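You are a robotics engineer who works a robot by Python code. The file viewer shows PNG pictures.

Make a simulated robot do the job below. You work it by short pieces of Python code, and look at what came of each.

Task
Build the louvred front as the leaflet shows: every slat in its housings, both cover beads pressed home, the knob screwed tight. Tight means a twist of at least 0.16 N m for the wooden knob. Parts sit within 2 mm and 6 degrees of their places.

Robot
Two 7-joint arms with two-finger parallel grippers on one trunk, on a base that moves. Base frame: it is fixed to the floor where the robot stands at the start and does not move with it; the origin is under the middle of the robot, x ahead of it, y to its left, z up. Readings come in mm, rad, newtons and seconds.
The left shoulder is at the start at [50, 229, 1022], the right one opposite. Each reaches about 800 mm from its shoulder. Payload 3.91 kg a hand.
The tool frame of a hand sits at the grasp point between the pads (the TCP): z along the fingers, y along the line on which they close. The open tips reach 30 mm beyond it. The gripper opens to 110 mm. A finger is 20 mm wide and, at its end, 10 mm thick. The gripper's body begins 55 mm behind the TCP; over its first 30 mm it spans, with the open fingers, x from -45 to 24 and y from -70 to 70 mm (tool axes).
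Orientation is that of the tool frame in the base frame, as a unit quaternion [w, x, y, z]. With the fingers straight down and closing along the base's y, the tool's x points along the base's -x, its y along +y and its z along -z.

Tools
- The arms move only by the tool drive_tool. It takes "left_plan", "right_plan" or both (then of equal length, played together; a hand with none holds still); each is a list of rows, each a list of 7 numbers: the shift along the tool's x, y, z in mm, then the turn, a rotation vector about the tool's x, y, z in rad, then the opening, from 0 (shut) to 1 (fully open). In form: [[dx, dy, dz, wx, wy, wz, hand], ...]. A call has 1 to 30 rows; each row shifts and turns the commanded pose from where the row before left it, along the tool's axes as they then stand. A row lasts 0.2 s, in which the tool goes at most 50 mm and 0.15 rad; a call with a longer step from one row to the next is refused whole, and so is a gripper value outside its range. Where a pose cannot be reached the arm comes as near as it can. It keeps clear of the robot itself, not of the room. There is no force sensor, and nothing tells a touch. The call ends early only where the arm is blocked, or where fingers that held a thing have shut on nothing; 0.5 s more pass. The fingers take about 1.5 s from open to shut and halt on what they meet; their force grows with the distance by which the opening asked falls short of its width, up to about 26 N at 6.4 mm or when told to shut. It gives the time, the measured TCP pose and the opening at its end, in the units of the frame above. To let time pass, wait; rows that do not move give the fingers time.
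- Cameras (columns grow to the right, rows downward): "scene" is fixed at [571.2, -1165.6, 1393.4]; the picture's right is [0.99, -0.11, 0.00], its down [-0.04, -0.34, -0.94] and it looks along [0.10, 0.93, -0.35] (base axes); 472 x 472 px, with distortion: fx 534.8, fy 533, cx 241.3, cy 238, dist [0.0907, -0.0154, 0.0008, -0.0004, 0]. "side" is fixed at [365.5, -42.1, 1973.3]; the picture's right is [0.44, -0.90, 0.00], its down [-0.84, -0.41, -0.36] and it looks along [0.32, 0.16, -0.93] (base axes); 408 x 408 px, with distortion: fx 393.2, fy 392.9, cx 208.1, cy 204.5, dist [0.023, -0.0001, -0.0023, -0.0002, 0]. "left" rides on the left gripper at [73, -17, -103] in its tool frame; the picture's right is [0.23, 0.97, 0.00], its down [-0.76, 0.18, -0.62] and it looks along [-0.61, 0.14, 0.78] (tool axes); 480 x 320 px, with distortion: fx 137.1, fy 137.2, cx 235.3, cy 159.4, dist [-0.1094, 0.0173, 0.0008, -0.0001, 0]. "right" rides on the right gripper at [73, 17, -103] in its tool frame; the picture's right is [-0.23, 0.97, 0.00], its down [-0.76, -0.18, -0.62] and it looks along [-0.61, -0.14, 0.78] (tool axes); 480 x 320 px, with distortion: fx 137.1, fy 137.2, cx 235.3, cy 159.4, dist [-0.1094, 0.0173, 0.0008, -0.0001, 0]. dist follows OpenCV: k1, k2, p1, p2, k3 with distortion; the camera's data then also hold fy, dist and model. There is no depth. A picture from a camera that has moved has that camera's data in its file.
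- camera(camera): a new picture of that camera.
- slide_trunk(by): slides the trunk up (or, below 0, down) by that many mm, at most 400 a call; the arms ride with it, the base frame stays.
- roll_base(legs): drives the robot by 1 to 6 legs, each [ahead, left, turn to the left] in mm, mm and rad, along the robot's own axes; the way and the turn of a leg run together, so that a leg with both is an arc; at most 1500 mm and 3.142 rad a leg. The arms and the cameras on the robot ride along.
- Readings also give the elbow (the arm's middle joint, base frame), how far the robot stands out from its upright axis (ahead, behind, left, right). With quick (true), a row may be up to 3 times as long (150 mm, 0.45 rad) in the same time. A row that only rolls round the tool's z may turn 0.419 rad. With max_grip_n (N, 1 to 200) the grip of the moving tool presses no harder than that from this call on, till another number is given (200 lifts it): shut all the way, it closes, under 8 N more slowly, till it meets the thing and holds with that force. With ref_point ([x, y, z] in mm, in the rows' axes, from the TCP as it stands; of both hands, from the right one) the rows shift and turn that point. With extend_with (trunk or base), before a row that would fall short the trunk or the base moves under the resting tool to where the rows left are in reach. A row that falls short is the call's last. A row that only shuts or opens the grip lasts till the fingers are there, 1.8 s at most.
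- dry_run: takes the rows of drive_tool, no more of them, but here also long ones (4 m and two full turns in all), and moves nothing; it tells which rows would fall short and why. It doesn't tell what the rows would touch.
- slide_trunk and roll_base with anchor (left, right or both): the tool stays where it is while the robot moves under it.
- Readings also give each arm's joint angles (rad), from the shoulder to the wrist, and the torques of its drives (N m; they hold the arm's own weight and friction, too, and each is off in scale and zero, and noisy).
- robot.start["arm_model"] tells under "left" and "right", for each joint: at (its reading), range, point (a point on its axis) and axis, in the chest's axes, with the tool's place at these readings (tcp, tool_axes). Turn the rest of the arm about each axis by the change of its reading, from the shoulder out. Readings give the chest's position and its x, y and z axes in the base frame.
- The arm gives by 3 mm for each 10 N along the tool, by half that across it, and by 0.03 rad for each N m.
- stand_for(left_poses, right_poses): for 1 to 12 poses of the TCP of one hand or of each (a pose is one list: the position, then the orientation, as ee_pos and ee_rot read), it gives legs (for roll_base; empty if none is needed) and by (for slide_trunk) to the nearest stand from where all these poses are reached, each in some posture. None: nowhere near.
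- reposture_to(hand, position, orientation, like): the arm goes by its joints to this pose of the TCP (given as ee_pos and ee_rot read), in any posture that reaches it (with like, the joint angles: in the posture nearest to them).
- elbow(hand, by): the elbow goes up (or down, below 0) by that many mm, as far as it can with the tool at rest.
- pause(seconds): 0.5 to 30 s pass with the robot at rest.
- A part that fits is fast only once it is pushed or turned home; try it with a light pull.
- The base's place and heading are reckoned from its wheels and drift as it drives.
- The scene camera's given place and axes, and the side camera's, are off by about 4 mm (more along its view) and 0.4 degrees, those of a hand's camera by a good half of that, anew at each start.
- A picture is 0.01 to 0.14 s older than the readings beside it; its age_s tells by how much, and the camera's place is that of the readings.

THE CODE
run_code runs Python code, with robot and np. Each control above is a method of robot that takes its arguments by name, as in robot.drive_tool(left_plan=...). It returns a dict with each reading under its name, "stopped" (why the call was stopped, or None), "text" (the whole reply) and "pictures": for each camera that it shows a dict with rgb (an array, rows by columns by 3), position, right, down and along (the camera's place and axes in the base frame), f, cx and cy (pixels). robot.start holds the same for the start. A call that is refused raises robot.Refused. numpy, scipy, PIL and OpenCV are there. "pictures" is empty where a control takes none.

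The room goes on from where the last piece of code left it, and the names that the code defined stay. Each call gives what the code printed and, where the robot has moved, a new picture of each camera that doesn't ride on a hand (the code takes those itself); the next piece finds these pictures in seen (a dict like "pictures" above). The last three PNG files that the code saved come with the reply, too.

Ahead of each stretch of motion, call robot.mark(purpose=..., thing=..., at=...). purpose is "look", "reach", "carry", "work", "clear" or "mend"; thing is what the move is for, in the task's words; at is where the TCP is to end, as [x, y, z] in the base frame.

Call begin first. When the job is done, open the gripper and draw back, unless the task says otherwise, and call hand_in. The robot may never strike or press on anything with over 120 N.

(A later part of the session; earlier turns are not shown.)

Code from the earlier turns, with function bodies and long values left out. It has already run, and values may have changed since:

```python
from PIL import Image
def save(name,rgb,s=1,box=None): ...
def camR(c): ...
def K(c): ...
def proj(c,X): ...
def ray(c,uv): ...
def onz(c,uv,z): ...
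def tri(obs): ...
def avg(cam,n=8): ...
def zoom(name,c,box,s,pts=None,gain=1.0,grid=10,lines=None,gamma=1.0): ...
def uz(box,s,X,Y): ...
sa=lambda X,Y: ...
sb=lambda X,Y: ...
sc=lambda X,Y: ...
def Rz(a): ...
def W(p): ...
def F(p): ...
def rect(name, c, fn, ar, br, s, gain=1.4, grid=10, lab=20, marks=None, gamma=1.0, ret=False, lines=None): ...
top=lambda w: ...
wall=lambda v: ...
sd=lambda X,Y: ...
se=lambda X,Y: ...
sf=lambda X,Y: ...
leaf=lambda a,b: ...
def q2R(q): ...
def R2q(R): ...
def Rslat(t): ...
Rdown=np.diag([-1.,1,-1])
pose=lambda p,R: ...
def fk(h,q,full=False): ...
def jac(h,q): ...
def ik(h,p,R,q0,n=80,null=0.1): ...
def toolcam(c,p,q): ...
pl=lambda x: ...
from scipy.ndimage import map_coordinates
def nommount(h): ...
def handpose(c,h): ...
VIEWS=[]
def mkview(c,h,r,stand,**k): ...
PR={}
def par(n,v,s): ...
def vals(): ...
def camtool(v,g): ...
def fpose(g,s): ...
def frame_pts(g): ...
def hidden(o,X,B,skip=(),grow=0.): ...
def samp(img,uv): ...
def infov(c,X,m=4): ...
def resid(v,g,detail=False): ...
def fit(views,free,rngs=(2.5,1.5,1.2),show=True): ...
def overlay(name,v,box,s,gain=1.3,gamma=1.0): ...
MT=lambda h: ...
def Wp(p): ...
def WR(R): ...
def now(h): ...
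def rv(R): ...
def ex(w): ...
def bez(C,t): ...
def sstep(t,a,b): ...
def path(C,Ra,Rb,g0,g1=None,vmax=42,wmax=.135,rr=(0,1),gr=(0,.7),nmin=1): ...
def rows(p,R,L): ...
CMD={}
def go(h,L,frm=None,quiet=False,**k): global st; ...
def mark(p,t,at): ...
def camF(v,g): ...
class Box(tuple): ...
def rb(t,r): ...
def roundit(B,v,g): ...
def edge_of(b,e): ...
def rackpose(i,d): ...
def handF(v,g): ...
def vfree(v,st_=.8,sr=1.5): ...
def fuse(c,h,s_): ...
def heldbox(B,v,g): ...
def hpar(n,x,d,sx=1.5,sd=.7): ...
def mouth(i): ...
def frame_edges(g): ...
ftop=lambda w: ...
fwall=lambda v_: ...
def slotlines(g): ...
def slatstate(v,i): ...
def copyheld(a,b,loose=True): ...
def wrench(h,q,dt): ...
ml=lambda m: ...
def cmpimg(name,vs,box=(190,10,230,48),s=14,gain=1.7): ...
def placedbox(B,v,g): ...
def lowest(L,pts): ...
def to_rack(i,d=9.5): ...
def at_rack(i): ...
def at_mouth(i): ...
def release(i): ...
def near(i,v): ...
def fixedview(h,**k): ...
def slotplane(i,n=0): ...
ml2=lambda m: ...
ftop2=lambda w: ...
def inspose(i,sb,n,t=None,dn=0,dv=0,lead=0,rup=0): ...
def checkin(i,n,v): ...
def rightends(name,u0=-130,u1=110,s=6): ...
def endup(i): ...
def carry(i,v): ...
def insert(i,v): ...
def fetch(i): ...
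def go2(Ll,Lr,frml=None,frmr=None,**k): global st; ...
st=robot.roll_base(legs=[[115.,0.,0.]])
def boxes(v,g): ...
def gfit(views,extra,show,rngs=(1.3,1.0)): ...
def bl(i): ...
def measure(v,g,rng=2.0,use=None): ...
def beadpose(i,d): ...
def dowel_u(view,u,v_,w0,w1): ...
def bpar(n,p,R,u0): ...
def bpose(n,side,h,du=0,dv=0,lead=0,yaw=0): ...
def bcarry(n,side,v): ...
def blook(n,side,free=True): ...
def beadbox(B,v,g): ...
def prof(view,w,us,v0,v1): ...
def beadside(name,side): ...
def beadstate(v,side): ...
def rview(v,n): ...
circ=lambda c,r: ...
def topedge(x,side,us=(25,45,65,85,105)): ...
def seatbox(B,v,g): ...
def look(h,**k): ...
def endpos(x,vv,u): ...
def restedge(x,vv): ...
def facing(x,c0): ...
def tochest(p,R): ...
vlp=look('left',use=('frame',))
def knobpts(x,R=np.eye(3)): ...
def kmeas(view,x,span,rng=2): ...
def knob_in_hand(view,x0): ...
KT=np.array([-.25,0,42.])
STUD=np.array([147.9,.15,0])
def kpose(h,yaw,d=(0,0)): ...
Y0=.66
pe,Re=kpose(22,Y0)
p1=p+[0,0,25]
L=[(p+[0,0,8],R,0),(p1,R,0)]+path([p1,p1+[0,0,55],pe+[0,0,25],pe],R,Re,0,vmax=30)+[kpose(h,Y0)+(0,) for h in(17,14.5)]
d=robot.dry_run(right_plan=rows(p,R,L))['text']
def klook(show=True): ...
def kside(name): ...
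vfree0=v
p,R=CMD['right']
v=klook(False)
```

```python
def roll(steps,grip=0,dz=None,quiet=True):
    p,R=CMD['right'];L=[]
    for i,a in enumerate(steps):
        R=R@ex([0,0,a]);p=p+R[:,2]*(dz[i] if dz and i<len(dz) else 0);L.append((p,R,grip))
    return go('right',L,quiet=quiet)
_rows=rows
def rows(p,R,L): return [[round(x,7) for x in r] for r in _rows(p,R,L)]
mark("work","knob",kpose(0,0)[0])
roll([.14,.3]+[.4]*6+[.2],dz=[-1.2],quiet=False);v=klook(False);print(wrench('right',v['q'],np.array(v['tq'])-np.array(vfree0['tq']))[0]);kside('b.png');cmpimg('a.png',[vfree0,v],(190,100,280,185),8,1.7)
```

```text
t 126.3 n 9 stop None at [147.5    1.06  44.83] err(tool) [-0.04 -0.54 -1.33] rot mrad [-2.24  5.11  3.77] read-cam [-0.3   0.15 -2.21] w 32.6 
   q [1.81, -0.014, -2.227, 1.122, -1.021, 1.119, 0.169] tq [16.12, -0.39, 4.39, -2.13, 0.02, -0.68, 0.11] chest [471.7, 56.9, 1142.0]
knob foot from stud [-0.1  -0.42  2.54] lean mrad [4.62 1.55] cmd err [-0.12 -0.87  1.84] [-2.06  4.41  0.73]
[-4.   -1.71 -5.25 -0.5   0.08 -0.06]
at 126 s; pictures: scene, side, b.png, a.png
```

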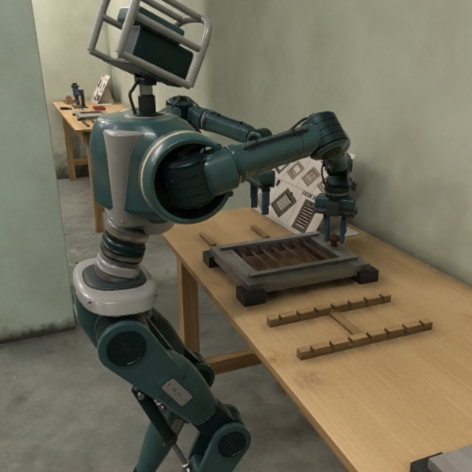

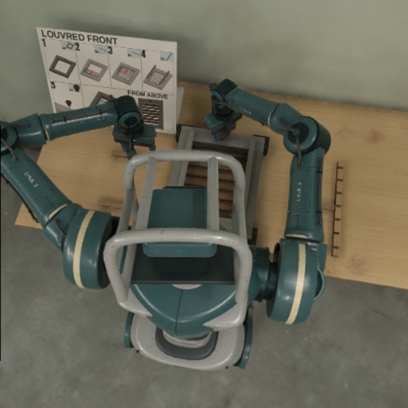

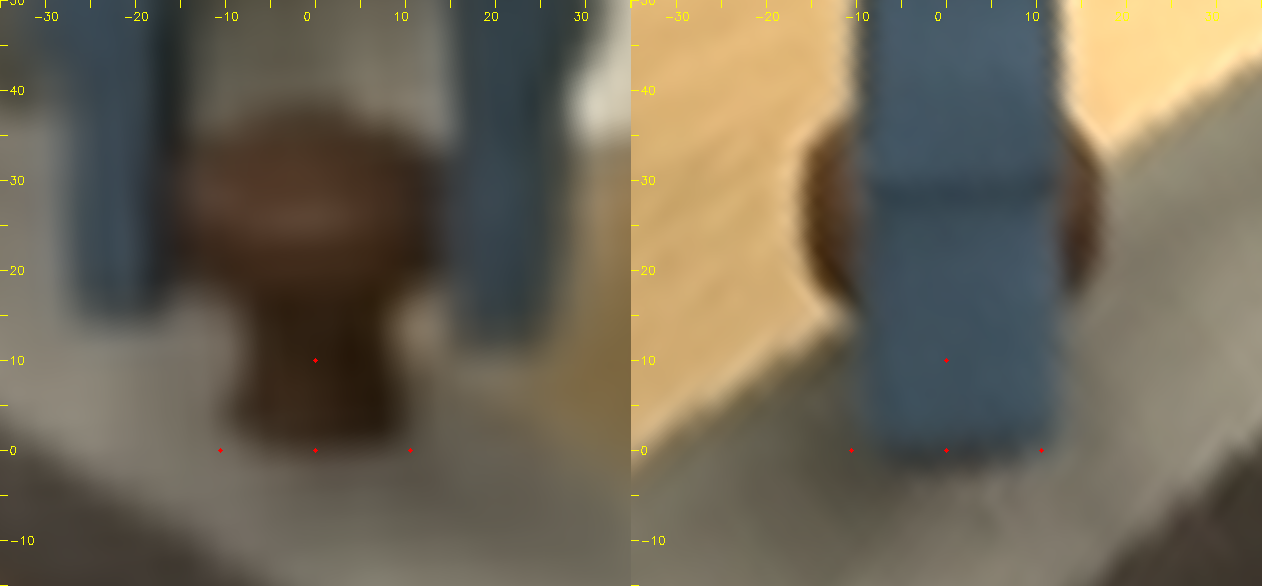

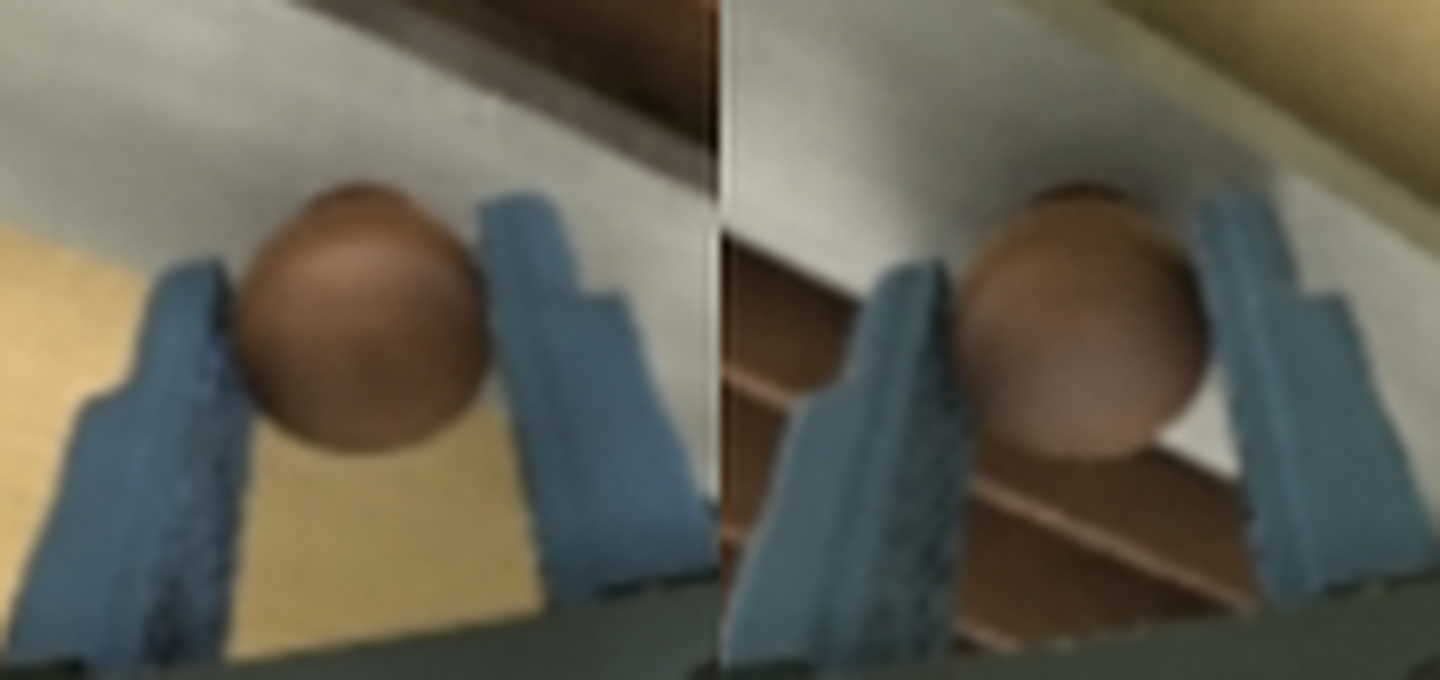

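```python
def footw(vc):
    c,fn=facing(vc,STUD);ww=np.arange(-9,16,.1);A_,W_=np.meshgrid(np.linspace(-7,7,15),ww,indexing='ij');uv=proj(c,fn(A_.ravel(),W_.ravel()))
    I=map_coordinates(c['rgb'][...,1],uv[:,::-1].T,order=3).reshape(A_.shape).mean(0);return round(float(ww[np.gradient(I).argmin()])+3.6,2)
print([(x['id'],footw(x)) for x in VIEWS[111:] if x['h']=='scene'])
roll([.25]+[.4]*5+[.3,.15],dz=[.1]*6,quiet=False);v=klook(False);print(wrench('right',v['q'],np.array(v['tq'])-np.array(vfree0['tq']))[0]);kside('b.png');print(footw(VIEWS[-2]))
```

```text
[(112, 13.3), (115, 6.3), (118, 3.8), (121, 3.6)]
t 128.2 n 8 stop None at [146.93   1.24  44.55] err(tool) [-0.16  1.11 -1.65] rot mrad [-0.54  1.01 -2.72] read-cam [ 0.57 -1.02  0.12] w 32.6 
   q [1.831, -0.038, -2.285, 1.115, -0.953, 1.093, 2.836] tq [16.14, -0.41, 4.15, -3.15, 0.08, -0.52, 0.13] chest [469.2, 56.6, 1142.6]
knob foot from stud [ 1.14 -0.34  0.54] lean mrad [ 0.13 -1.41] cmd err [ 1.04 -1.06  0.44] [ 0.63  1.27 -5.23]
[ 8.12  8.65 -6.02  1.58 -1.   -0.08]
3.4
at 128 s; pictures: scene, side, b.png
```

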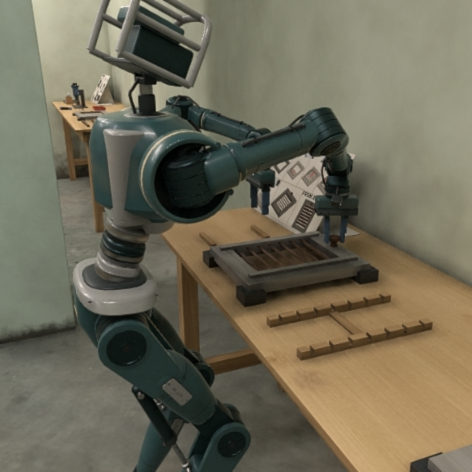

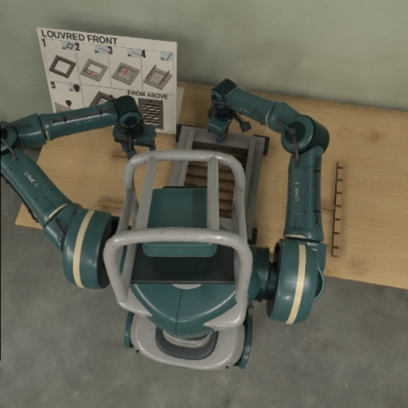

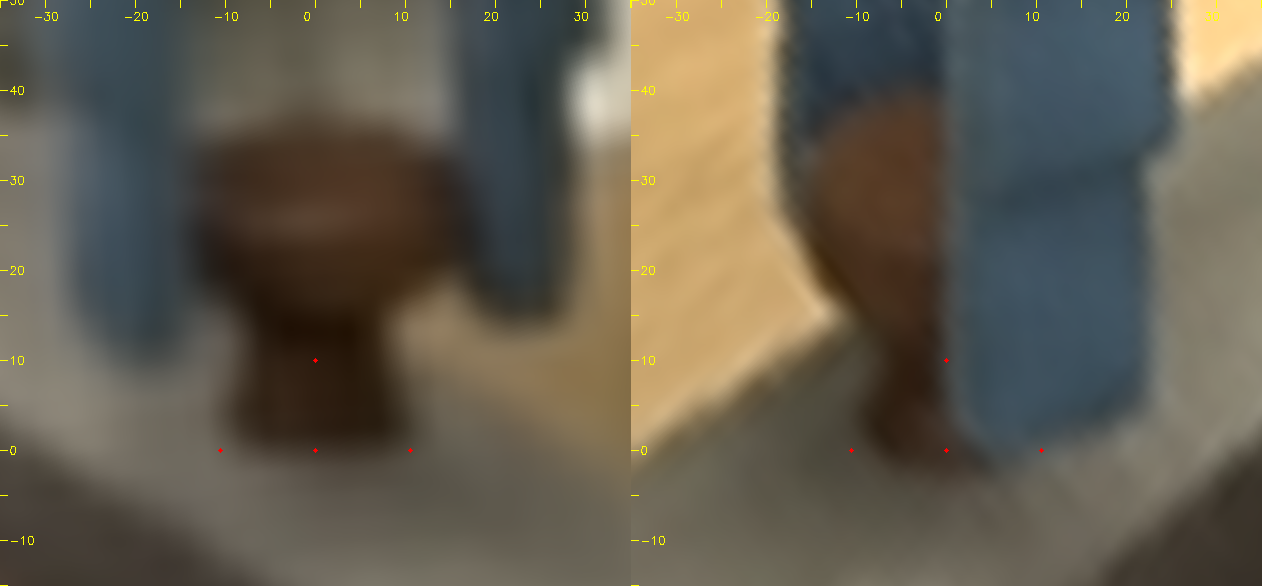

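```python
v1=v;p,R=CMD['right'];go('right',[(p+[0,0,d],R,0) for d in(2,4)]);v=klook(False);print(wrench('right',v['q'],np.array(v['tq'])-np.array(v1['tq']))[0]);kside('b.png');print(footw(VIEWS[-2]))
cmpimg('a.png',[vfree0,v1,v],(190,100,280,185),6,1.7);overlay('c.png',v,(40,0,440,190),3)
```

```text
t 128.7 n 2 stop None at [147.02   1.24  44.6 ] err(tool) [-0.19  1.02  2.3 ] rot mrad [-0.99  1.67 -2.13] read-cam [ 0.6  -0.93  0.16] w 32.6 
   q [1.833, -0.038, -2.285, 1.117, -0.953, 1.093, 2.838] tq [18.9, 0.68, 5.31, -3.09, 0.07, -0.44, 0.12] chest [469.7, 56.7, 1142.6]
knob foot from stud [0.11 0.34 1.91] lean mrad [-1.06 -2.  ] cmd err [ 0.06 -0.35 -2.19] [-0.27  2.25 -3.  ]
[-6.97 -4.97  7.06 -0.91  1.26  0.01]
3.4
at 129 s; pictures: scene, side, b.png, a.png, c.png
```

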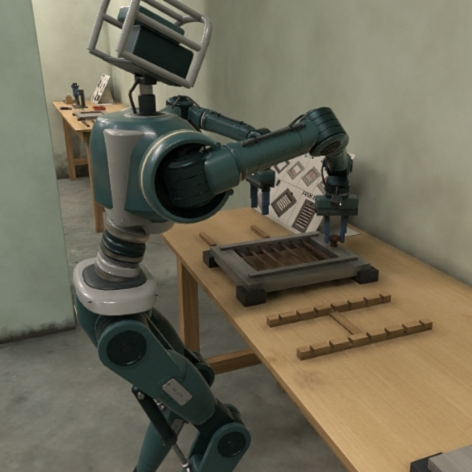

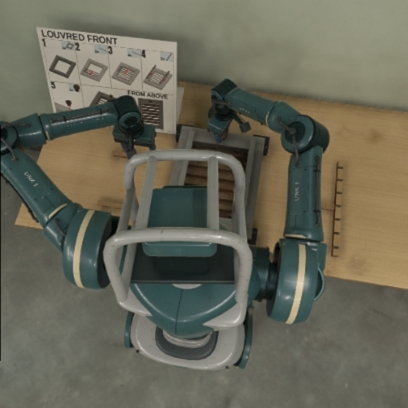

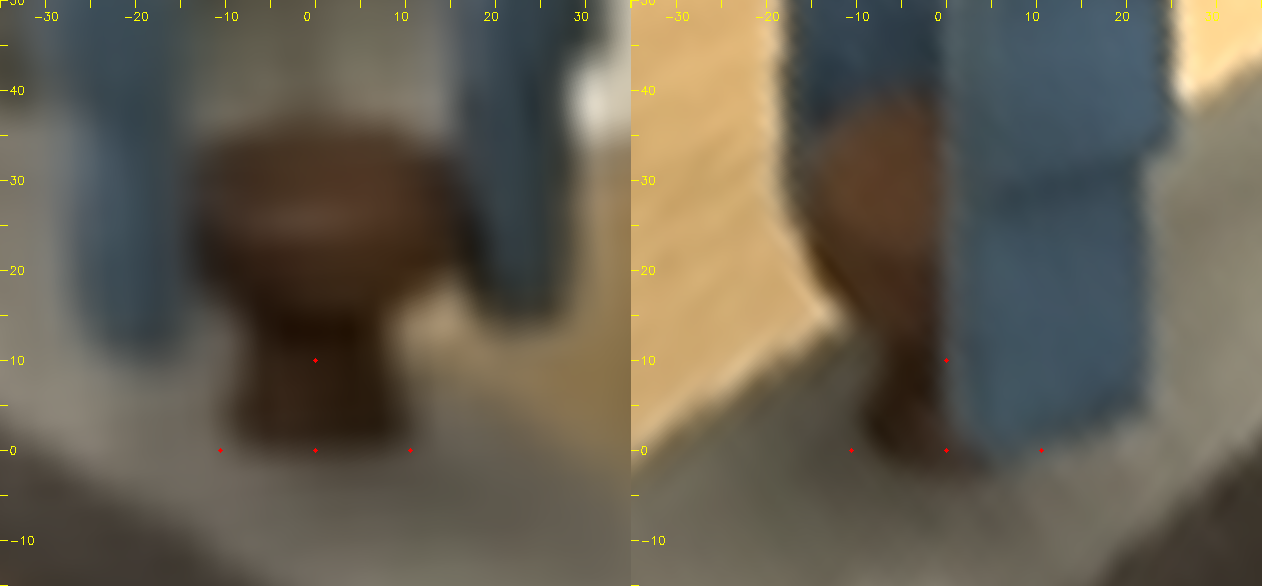

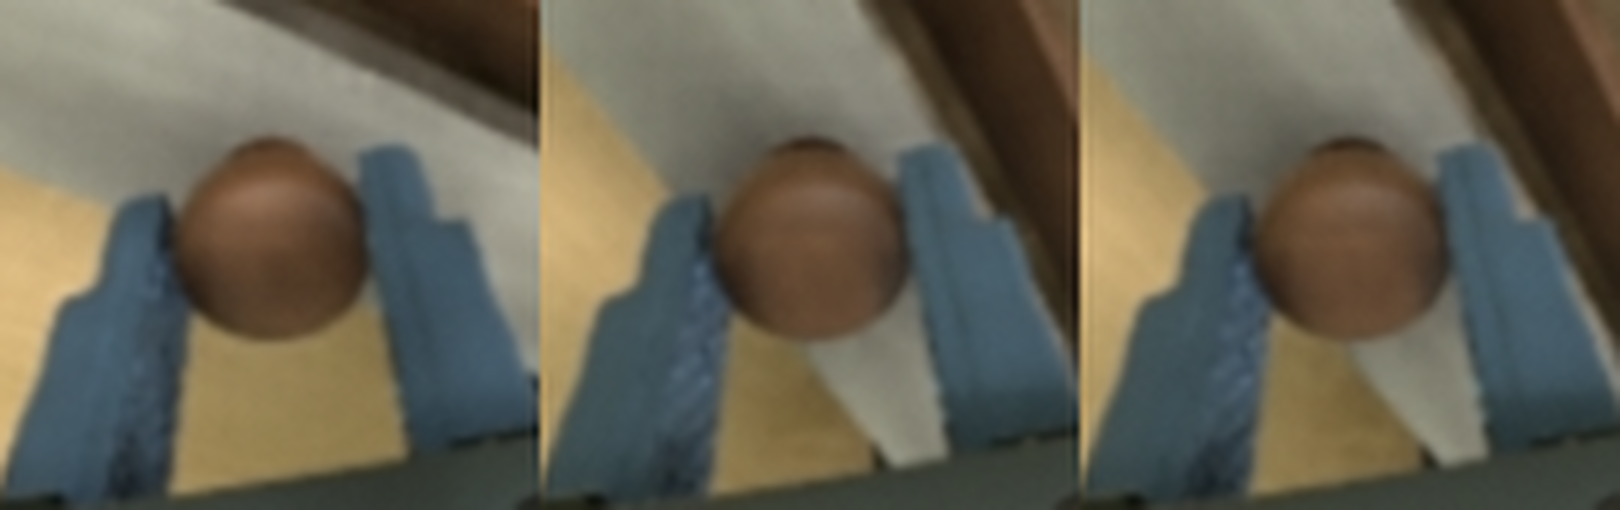

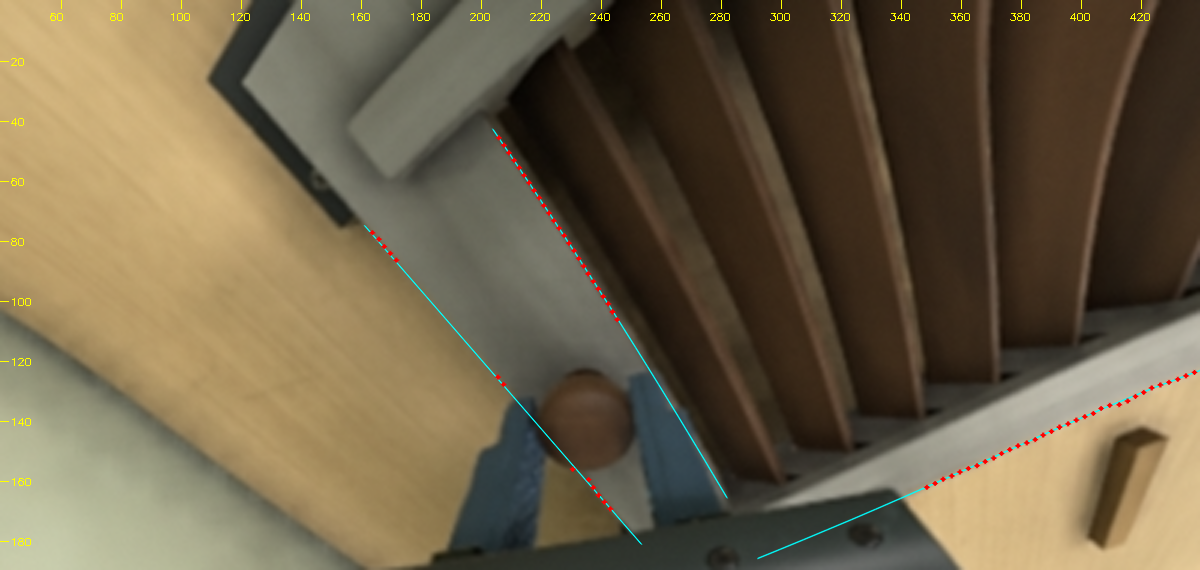

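```python
def regrip(a):
    p,R=CMD['right'];L=[(p,R,44)];n=int(np.ceil((a-.45)/.415))
    for s in [.25]+[(a-.45)/n]*n+[.2]:
        R=R@ex([0,0,-s]);L.append((p,R,44))
    go('right',L,quiet=False);go('right',[(p,R,0)],quiet=False)
def krep(): print('t',st['time'],'q7',st['right_joint angles'][6],'tq7',st['right_joint torques'][6],'w',st['right_width'],'z',st['right_ee_pos'][2],st['stopped'])
regrip(5.66);v0=klook(False)
roll([.25]+[.4]*6+[.2],dz=[.15]*8);krep();v=klook(False);kside('b.png');print(footw(VIEWS[-2]))
```

```text
t 132.6 n 16 stop None at [146.95   2.3   47.25] err(tool) [-0.08  1.87 -0.34] rot mrad [-4.54 -1.24  0.25] read-cam [-0.53 -1.97  0.71] w 43.3 
   q [1.602, 0.089, -1.834, 1.119, -1.422, 1.349, -2.712] tq [17.77, 0.1, 5.63, -0.61, -0.08, 0.09, 0.12] chest [471.3, 57.9, 1142.2]
t 133.2 n 1 stop None at [147.42   1.53  45.96] err(tool) [-0.05  0.96  0.94] rot mrad [-2.02 -2.14  0.54] read-cam [ 0.94 -1.16 -0.38] w 32.3 
   q [1.602, 0.089, -1.834, 1.119, -1.422, 1.347, -2.71] tq [18.06, -0.22, 5.8, -0.39, 0.08, -0.06, 0.08] chest [471.4, 57.9, 1142.2]
knob foot from stud [0.44 0.14 3.37] lean mrad [-0.44  3.98] cmd err [ 0.25 -0.72 -0.73] [-3.57 -1.82  0.65]
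t 135.2 q7 0.122 tq7 0.14 w 32.3 z 893.0 None
knob foot from stud [-0.79 -1.13  2.86] lean mrad [-2.61 -3.06] cmd err [-0.52 -1.35 -0.04] [ 0.02 -4.02  4.24]
3.0
at 135 s; pictures: scene, side, b.png
```

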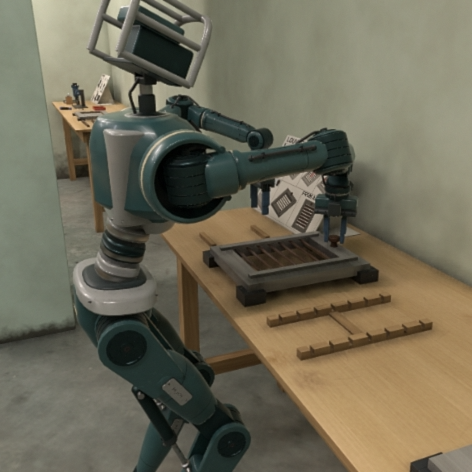

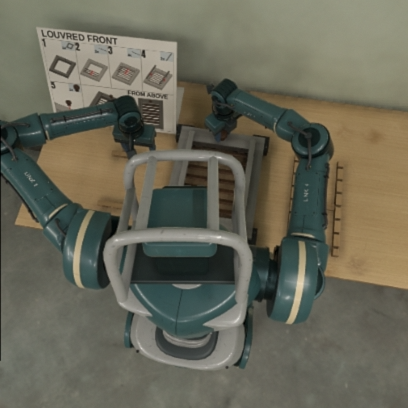

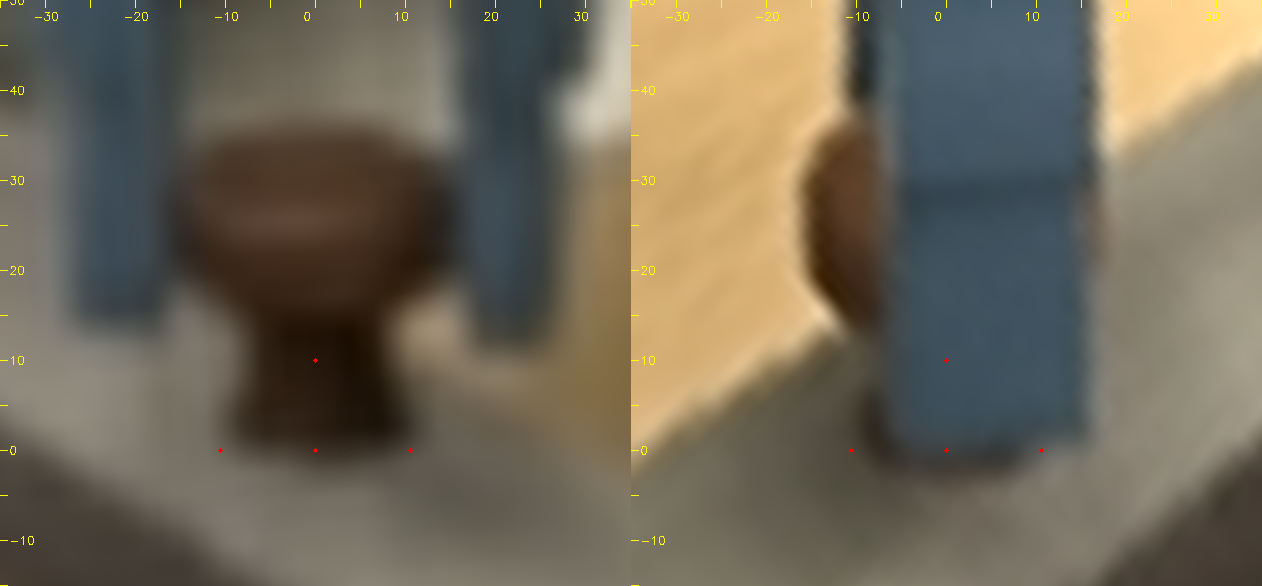

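```python
def topw(vc):
    c,fn=facing(vc,STUD);ww=np.arange(29,50,.1);A_,W_=np.meshgrid(np.linspace(-9,9,19),ww,indexing='ij');uv=proj(c,fn(A_.ravel(),W_.ravel()))
    I=map_coordinates(c['rgb'][...,1],uv[:,::-1].T,order=3).reshape(A_.shape).mean(0);return round(float(ww[np.gradient(I).argmax()]),2)
roll([.25]+[.4]*5+[.3,.17],dz=[.1]*8);krep();v=klook(False);kside('b.png');print([(topw(x),footw(x)) for x in VIEWS[111:] if x['h']=='scene'])
```

```text
t 137.4 q7 2.77 tq7 0.12 w 32.2 z 893.1 None
knob foot from stud [0.84 0.56 1.93] lean mrad [ 1.05 -0.38] cmd err [ 0.72 -0.21 -0.17] [1.12 0.08 6.12]
[(47.6, 13.3), (38.9, 6.3), (38.5, 3.8), (37.3, 3.6), (36.0, 3.4), (36.0, 3.4), (35.8, 3.0), (35.6, 2.0)]
at 137 s; pictures: scene, side, b.png
```

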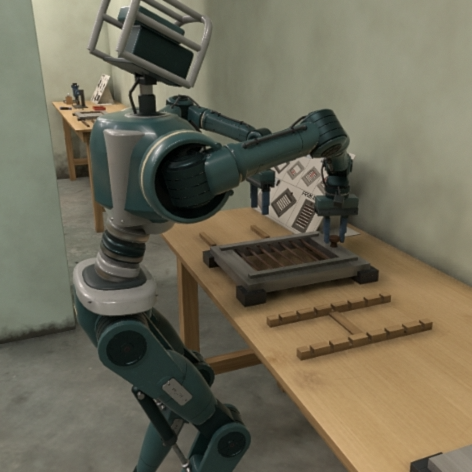

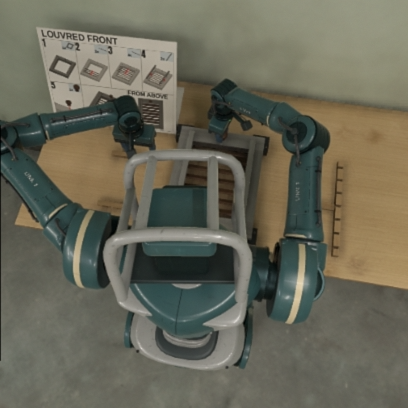

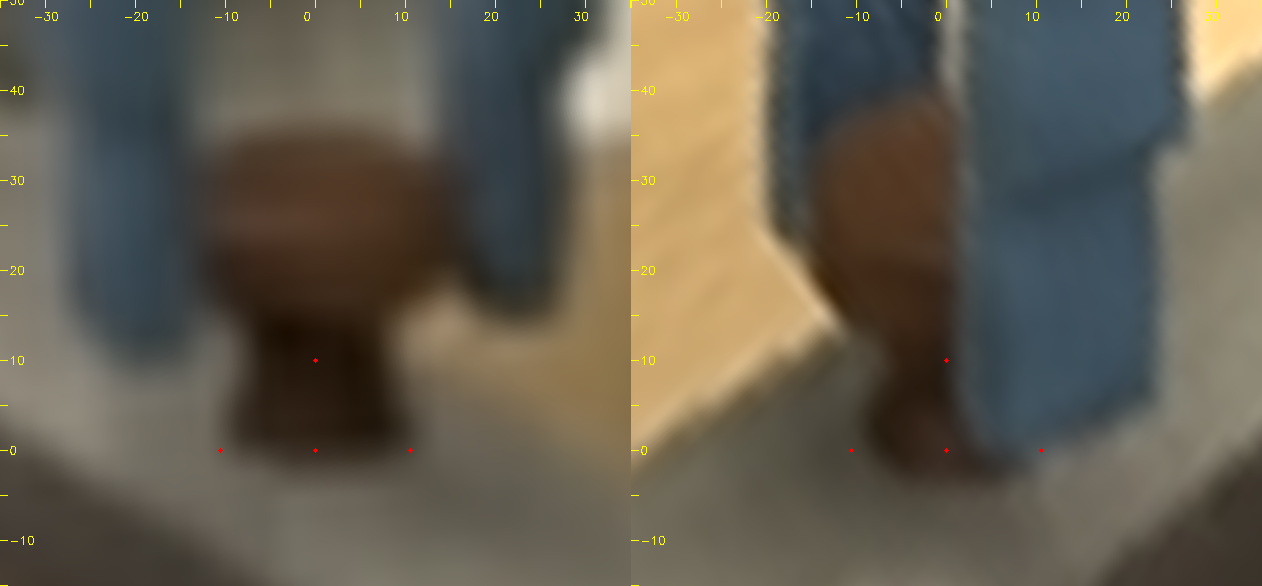

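```python
roll([.05,.03]);krep()
if st['right_joint torques'][6]<.24:
    regrip(5.6);tq0=st['right_joint torques'][6]
    for k in range(3):
        roll([.25,.4,.4,.4,.25,.1,.03],dz=[.07]*6);krep()
        if st['right_joint torques'][6]>.24 or st['stopped']: break
v=klook(False);kside('b.png');print(topw(VIEWS[-2]),footw(VIEWS[-2]))
```

```text
t 138.0 q7 2.84 tq7 0.12 w 32.2 z 893.1 None
t 141.9 n 16 stop None at [147.38   1.5   44.05] err(tool) [0.05 0.95 0.86] rot mrad [-6.22 -2.95  2.33] read-cam [-0.81 -0.88 -1.49] w 44.1 
   q [1.595, 0.089, -1.833, 1.117, -1.429, 1.344, -2.662] tq [17.39, -0.27, 5.6, -0.95, -0.1, -0.01, 0.06] chest [471.7, 57.5, 1143.7]
t 142.6 n 1 stop None at [147.76   0.98  43.97] err(tool) [-0.01  0.31  0.93] rot mrad [-4.95 -3.    2.55] read-cam [-0.66 -0.87 -1.47] w 32.7 
   q [1.595, 0.089, -1.833, 1.117, -1.429, 1.346, -2.662] tq [17.88, -1.35, 5.7, -0.31, 0.23, -0.02, 0.08] chest [471.8, 57.4, 1143.7]
t 144.3 q7 -0.833 tq7 0.12 w 32.7 z 891.3 None
t 146.1 q7 0.974 tq7 0.12 w 32.7 z 891.3 None
t 147.7 q7 2.742 tq7 0.13 w 32.7 z 891.4 None
knob foot from stud [1.37 0.05 0.33] lean mrad [1.3  1.32] cmd err [ 1.25 -0.79 -0.51] [ 0.94 -1.6   3.11]
35.1 0.9
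at 148 s; pictures: scene, side, b.png
```

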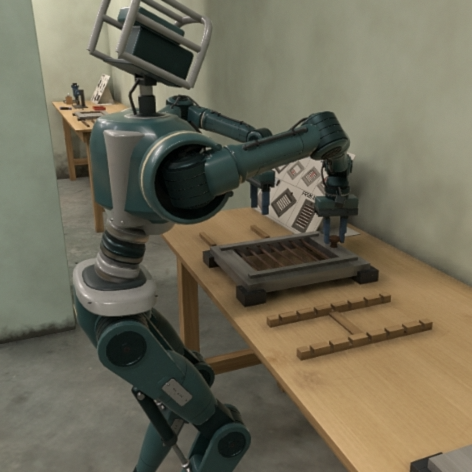

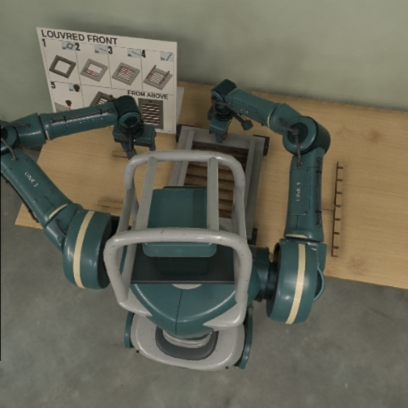

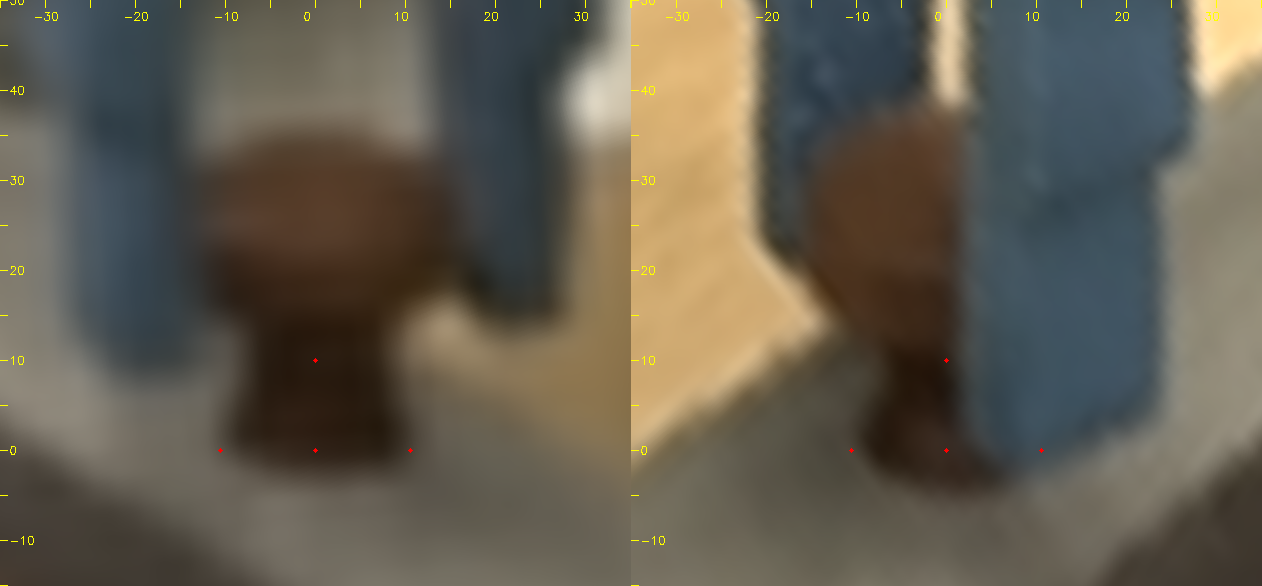

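```python
regrip(5.4)
for k in range(4):
    roll([.25,.4,.38,.2,.08,.03],dz=[.06]*5);krep()
    if st['right_joint torques'][6]>.2 or st['stopped']: break
v=klook(False);kside('b.png');print(topw(VIEWS[-2]),footw(VIEWS[-2]))
```

```text
t 151.3 n 15 stop None at [148.21   1.43  43.47] err(tool) [-0.59  0.53  0.17] rot mrad [-3.29  0.11  1.14] read-cam [-0.26 -0.75  2.43] w 43.6 
   q [1.592, 0.086, -1.836, 1.112, -1.428, 1.344, -2.573] tq [17.69, -0.02, 5.6, -0.51, -0.09, 0.16, 0.09] chest [470.6, 57.0, 1142.0]
t 151.9 n 1 stop None at [148.27   1.06  43.36] err(tool) [-0.49  0.18  0.28] rot mrad [-2.51  0.4   1.91] read-cam [-0.31 -0.75  2.33] w 32.6 
   q [1.592, 0.086, -1.838, 1.112, -1.428, 1.344, -2.573] tq [17.82, -0.93, 5.62, -0.6, 0.05, 0.07, 0.08] chest [470.6, 57.0, 1142.0]
t 153.4 q7 -1.232 tq7 0.12 w 32.6 z 887.9 None
t 154.9 q7 0.098 tq7 0.13 w 32.6 z 887.7 None
t 156.5 q7 1.419 tq7 0.11 w 32.6 z 889.7 None
t 158.0 q7 2.705 tq7 0.14 w 32.6 z 889.5 None
knob foot from stud [ 0.83  0.3  -1.58] lean mrad [ 0.4  -0.77] cmd err [ 0.75 -0.46 -1.22] [0.56 0.67 5.98]
33.5 0.6
at 158 s; pictures: scene, side, b.png
```

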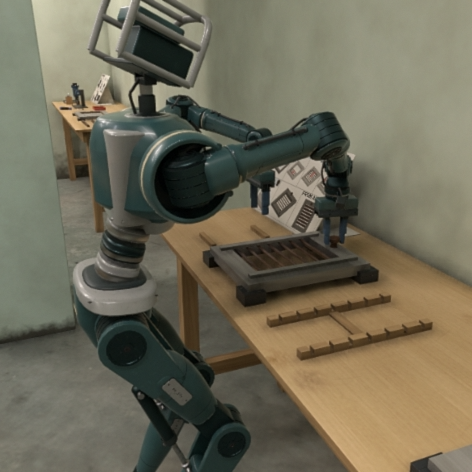

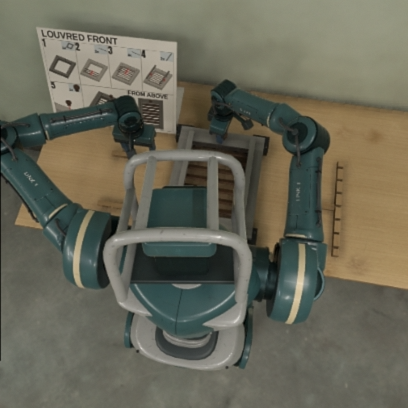

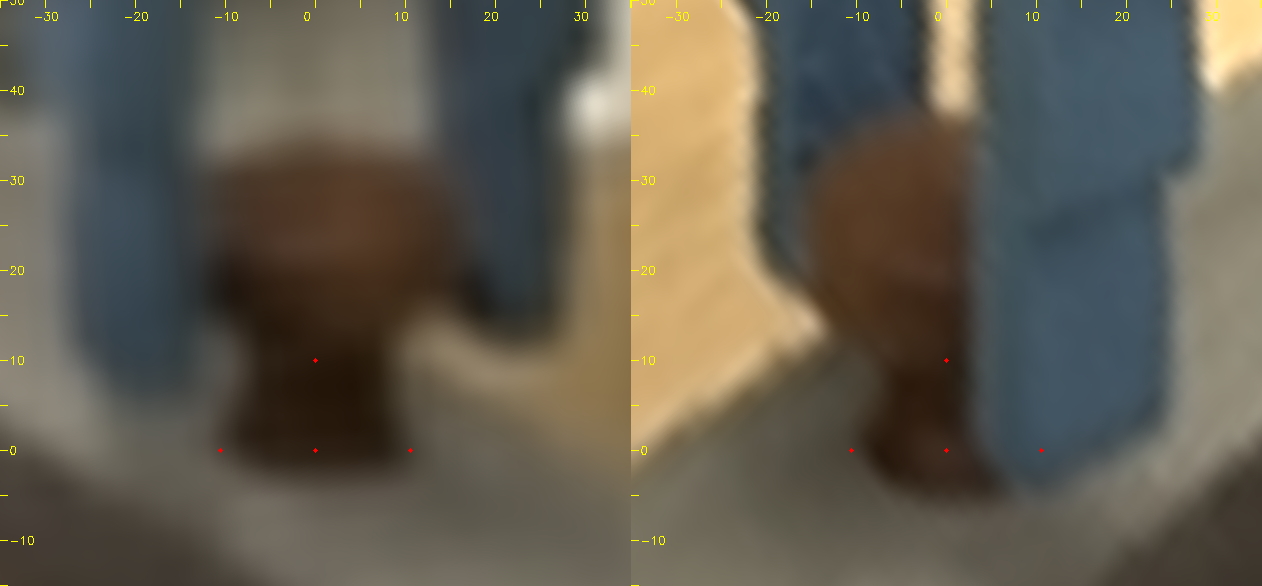

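```python
regrip(5.4)
for k in range(4):
    roll([.25,.4,.38,.2,.08,.03],dz=[.05]*5);krep()
    if st['right_joint torques'][6]>.2 or st['stopped']: break
v=klook(False);kside('b.png');print(topw(VIEWS[-2]),footw(VIEWS[-2]),st['right_joint torques'])
```

```text
t 161.6 n 15 stop None at [147.7    0.11  39.81] err(tool) [ 0.45 -0.44  2.63] rot mrad [-4.94  1.97  1.19] read-cam [-1.94 -0.57 -1.93] w 43.5 
   q [1.587, 0.084, -1.841, 1.105, -1.428, 1.337, -2.62] tq [17.57, -0.72, 5.56, -0.97, -0.08, 0.15, 0.1] chest [471.8, 57.6, 1144.4]
t 162.4 n 1 stop None at [147.58   0.56  39.78] err(tool) [0.35 0.01 2.66] rot mrad [-5.33  2.25  1.46] read-cam [-1.9  -0.67 -1.86] w 32.6 
   q [1.587, 0.084, -1.841, 1.105, -1.428, 1.337, -2.62] tq [17.75, 0.66, 5.31, -1.08, -0.18, 0.17, 0.07] chest [471.9, 57.6, 1144.3]
t 163.9 q7 -1.272 tq7 0.12 w 32.6 z 887.6 None
t 165.5 q7 0.052 tq7 0.24 w 32.6 z 888.4 None
knob foot from stud [-0.43 -0.32 -2.97] lean mrad [2.45 0.78] cmd err [-0.39 -0.7  -2.11] [-1.52  2.07  0.98]
33.2 0.4 [17.39, -1.13, 5.46, -2.01, 0.07, -0.53, 0.24]
at 165 s; pictures: scene, side, b.png
```

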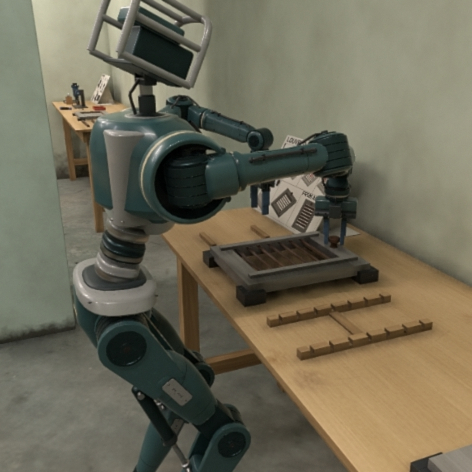

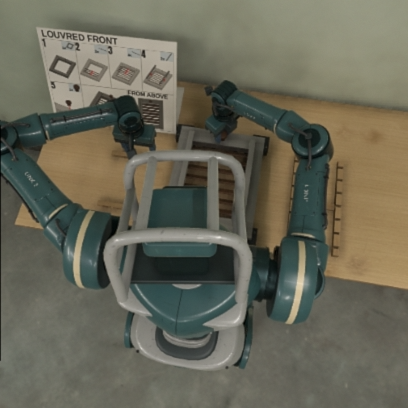

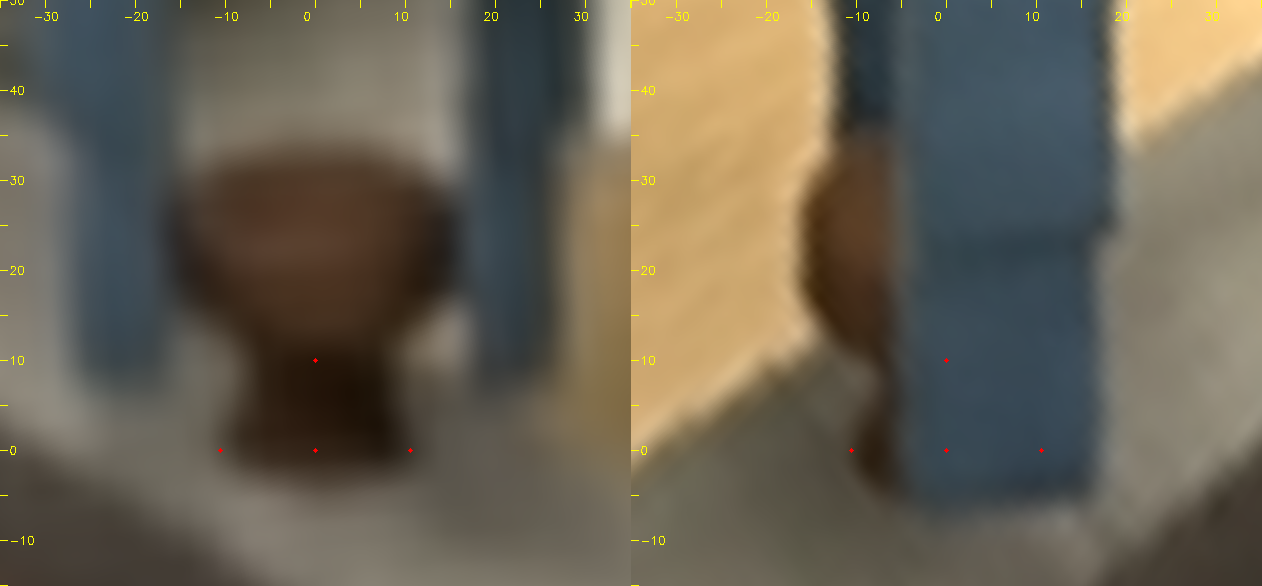

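```python
krep()
print(CMD['right'])
print({k:v for k,v in st.items() if k not in ('pictures','text')})
```

```text
t 165.5 q7 0.052 tq7 0.24 w 32.6 z 888.4 None
(array([147.9 ,   0.7 ,  41.94]), array([[ 0.59,  0.81,  0.  ],
       [ 0.81, -0.59,  0.  ],
       [ 0.  ,  0.  , -1.  ]]))
{'stopped': None, 'time': 165.5, 'left_ee_pos': [799.8, 395.6, 932.0], 'left_ee_rot': [0.0, -0.14, 0.99, 0.001], 'left_width': 69.7, 'left_joint angles': [1.824, 0.965, -1.946, 2.011, 1.632, -1.361, 1.011], 'left_joint torques': [7.67, -0.63, 4.29, -0.97, -0.03, 0.18, 0.08], 'left_elbow': [567.2, 577.4, 1182.7], 'right_ee_pos': [982.4, 205.4, 888.4], 'right_ee_rot': [0.0, 0.82, 0.573, 0.001], 'right_width': 32.6, 'right_joint angles': [1.672, 0.059, -1.988, 1.117, -1.29, 1.251, 0.052], 'right_joint torques': [17.39, -1.13, 5.46, -2.01, 0.07, -0.53, 0.24], 'right_elbow': [880.8, -62.5, 1166.7], "right joints allow a turn about the tool's z of": [3.142, -2.967], 'trunk travel left (down, up)': [-362.0, 141.0], 'robot x, y, heading': [469.0, 59.4, 0.28], 'stands out': [615.0, 295.0, 541.0, 301.0], 'chest position': [470.3, 55.6, 1142.6], 'chest axes': [[0.9606, 0.2781, 0.0005], [-0.2781, 0.9606, 0.0003], [-0.0004, -0.0004, 1.0]]}
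at 165 s; pictures: none, as the robot has not moved
```

```python
mark("work","knob",CMD['right'][0])
roll([.08,.05,.03]); krep()
print(st['right_joint torques'], st['right_ee_rot'])
```

```text
t 166.3 q7 0.204 tq7 0.41 w 32.6 z 888.3 None
[18.32, -0.94, 5.76, -2.08, 0.14, -0.54, 0.41] [0.0, 0.861, 0.509, 0.002]
at 166 s; pictures: scene, side
```

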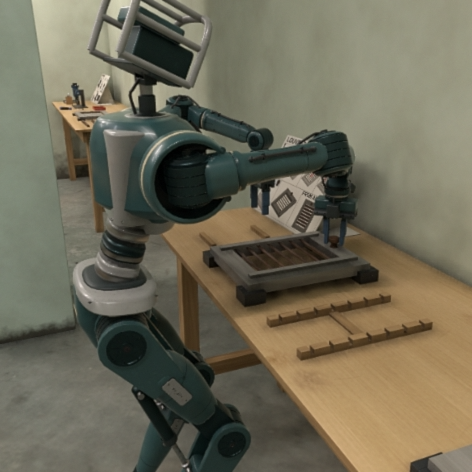

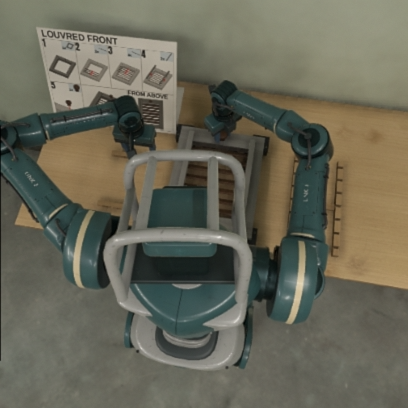

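```python
p,R=CMD['right']
L=[(p,R,52)]+path([p,p+np.array([0,0,60.]),p+np.array([-10,-30,85.]),np.array([90,-150,125.])],R,R,52,70)
for l in L: print(np.round(l[0],1),l[2])
r=robot.dry_run(right_plan=rows(p,R,L)); print(r['text'][:600])
c=robot.camera(camera='right')['pictures']['right']
save('a.png',c['rgb'],2)
```

```text
[147.9   0.7  41.9] 52
[147.7   0.1  55.4] 55.673469387755105
[144.7  -8.2  85.3] 59.3469387755102
[134.4 -36.1 110.3] 63.02040816326531
[120.8 -71.6 120.6] 66.6938775510204
[ 106.5 -108.2  124.4] 70.0
[  95.  -137.5  125.1] 70.0
[  90. -150.  125.] 70.0
every row is in reach
at 166 s; pictures: scene, side, a.png
```

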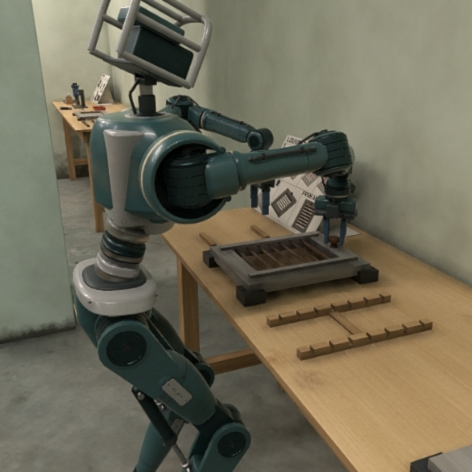

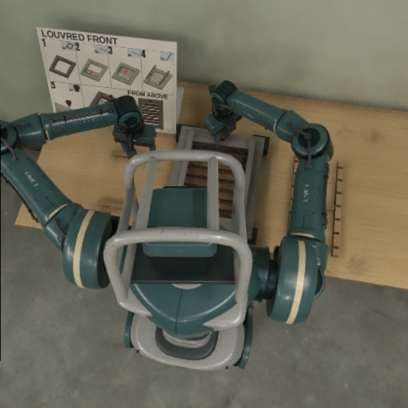

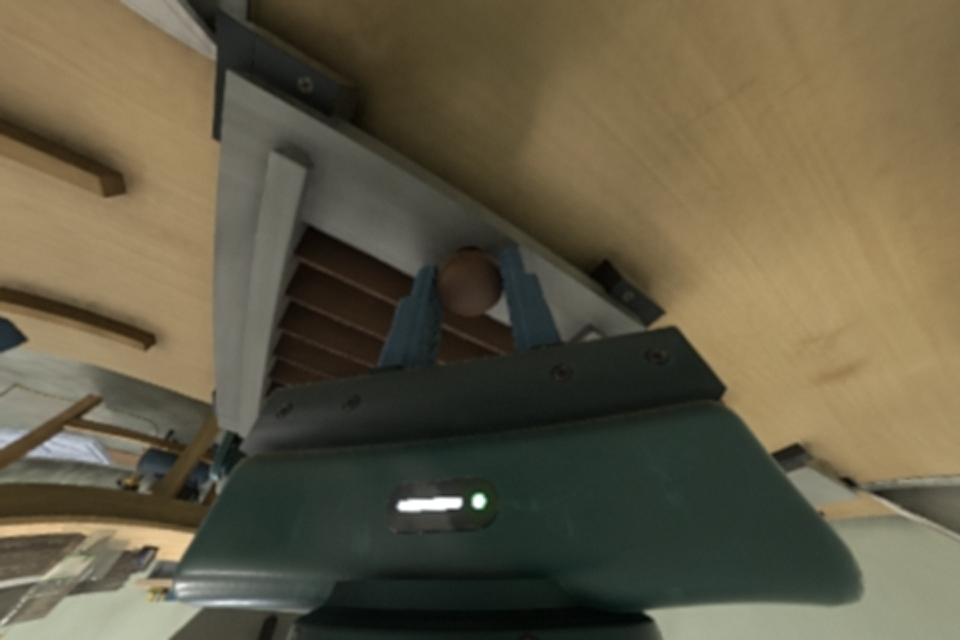

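```python
mark("clear","knob",L[-1][0])
go('right',L)
krep()
for cam,n in (('right','a.png'),('left','b.png')):
    c=robot.camera(camera=cam)['pictures'][cam]
    save(n,c['rgb'],2)
```

```text
t 168.8 n 8 stop None at [  91.4  -149.93  122.03] err(tool) [1.04 0.94 2.97] rot mrad [-0.34  4.12  5.43] read-cam [ 0.36  0.25 -0.3 ] w 69.9 
   q [1.941, 0.586, -2.018, 1.695, -1.288, 1.304, 0.227] tq [15.83, -0.91, 5.97, -1.57, 0.0, 0.13, 0.02] chest [470.6, 55.9, 1142.4]
t 168.8 q7 0.227 tq7 0.02 w 69.9 z 969.5 None
at 169 s; pictures: scene, side, a.png, b.png
```

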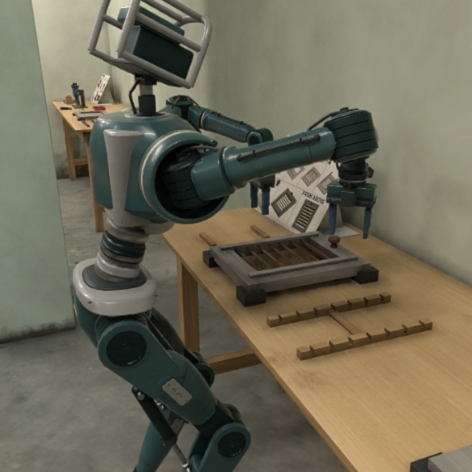

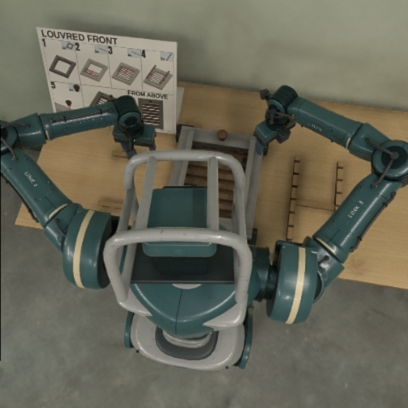

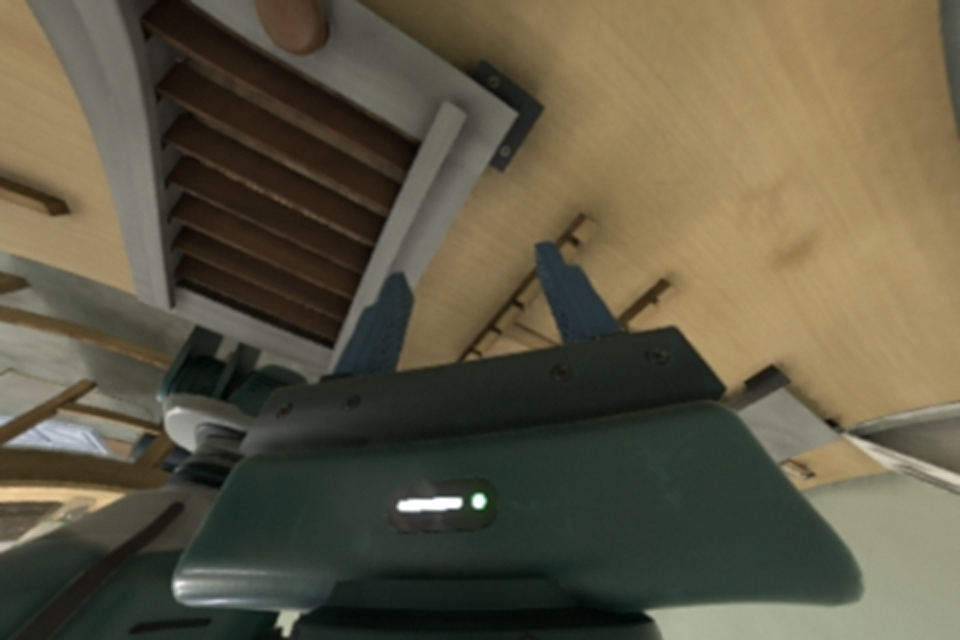

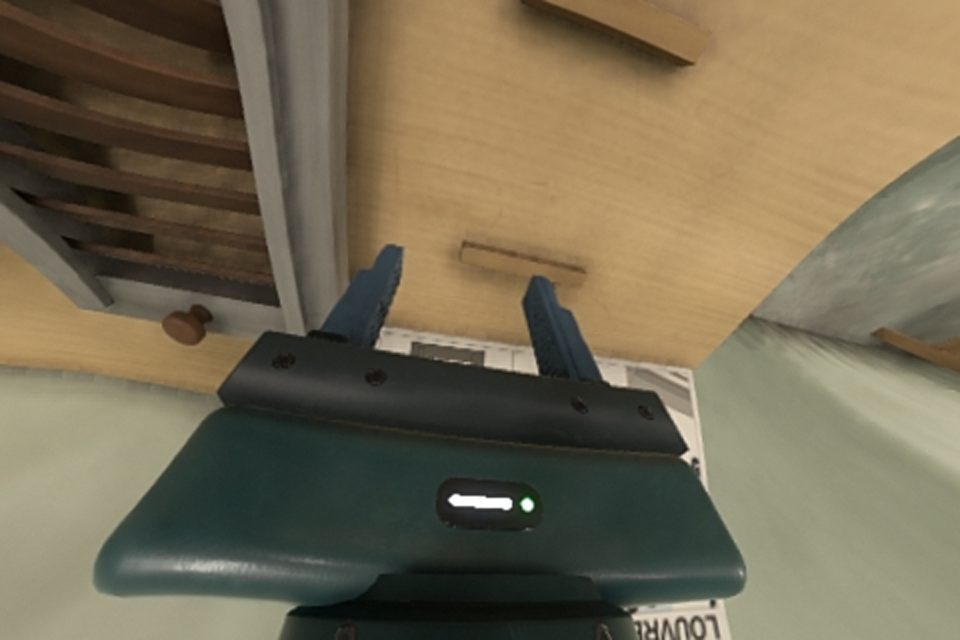

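```python
c=avg('scene',3); zoom('a.png',c,(195,215,390,315),6,gain=1.6,grid=0)
c=avg('right',3); zoom('b.png',c,(30,0,280,200),4,gain=1.7,grid=0)
c=avg('left',3); zoom('c.png',c,(0,0,200,190),5,gain=1.5,grid=0)
```

```text
at 169 s; pictures: a.png, b.png, c.png
```

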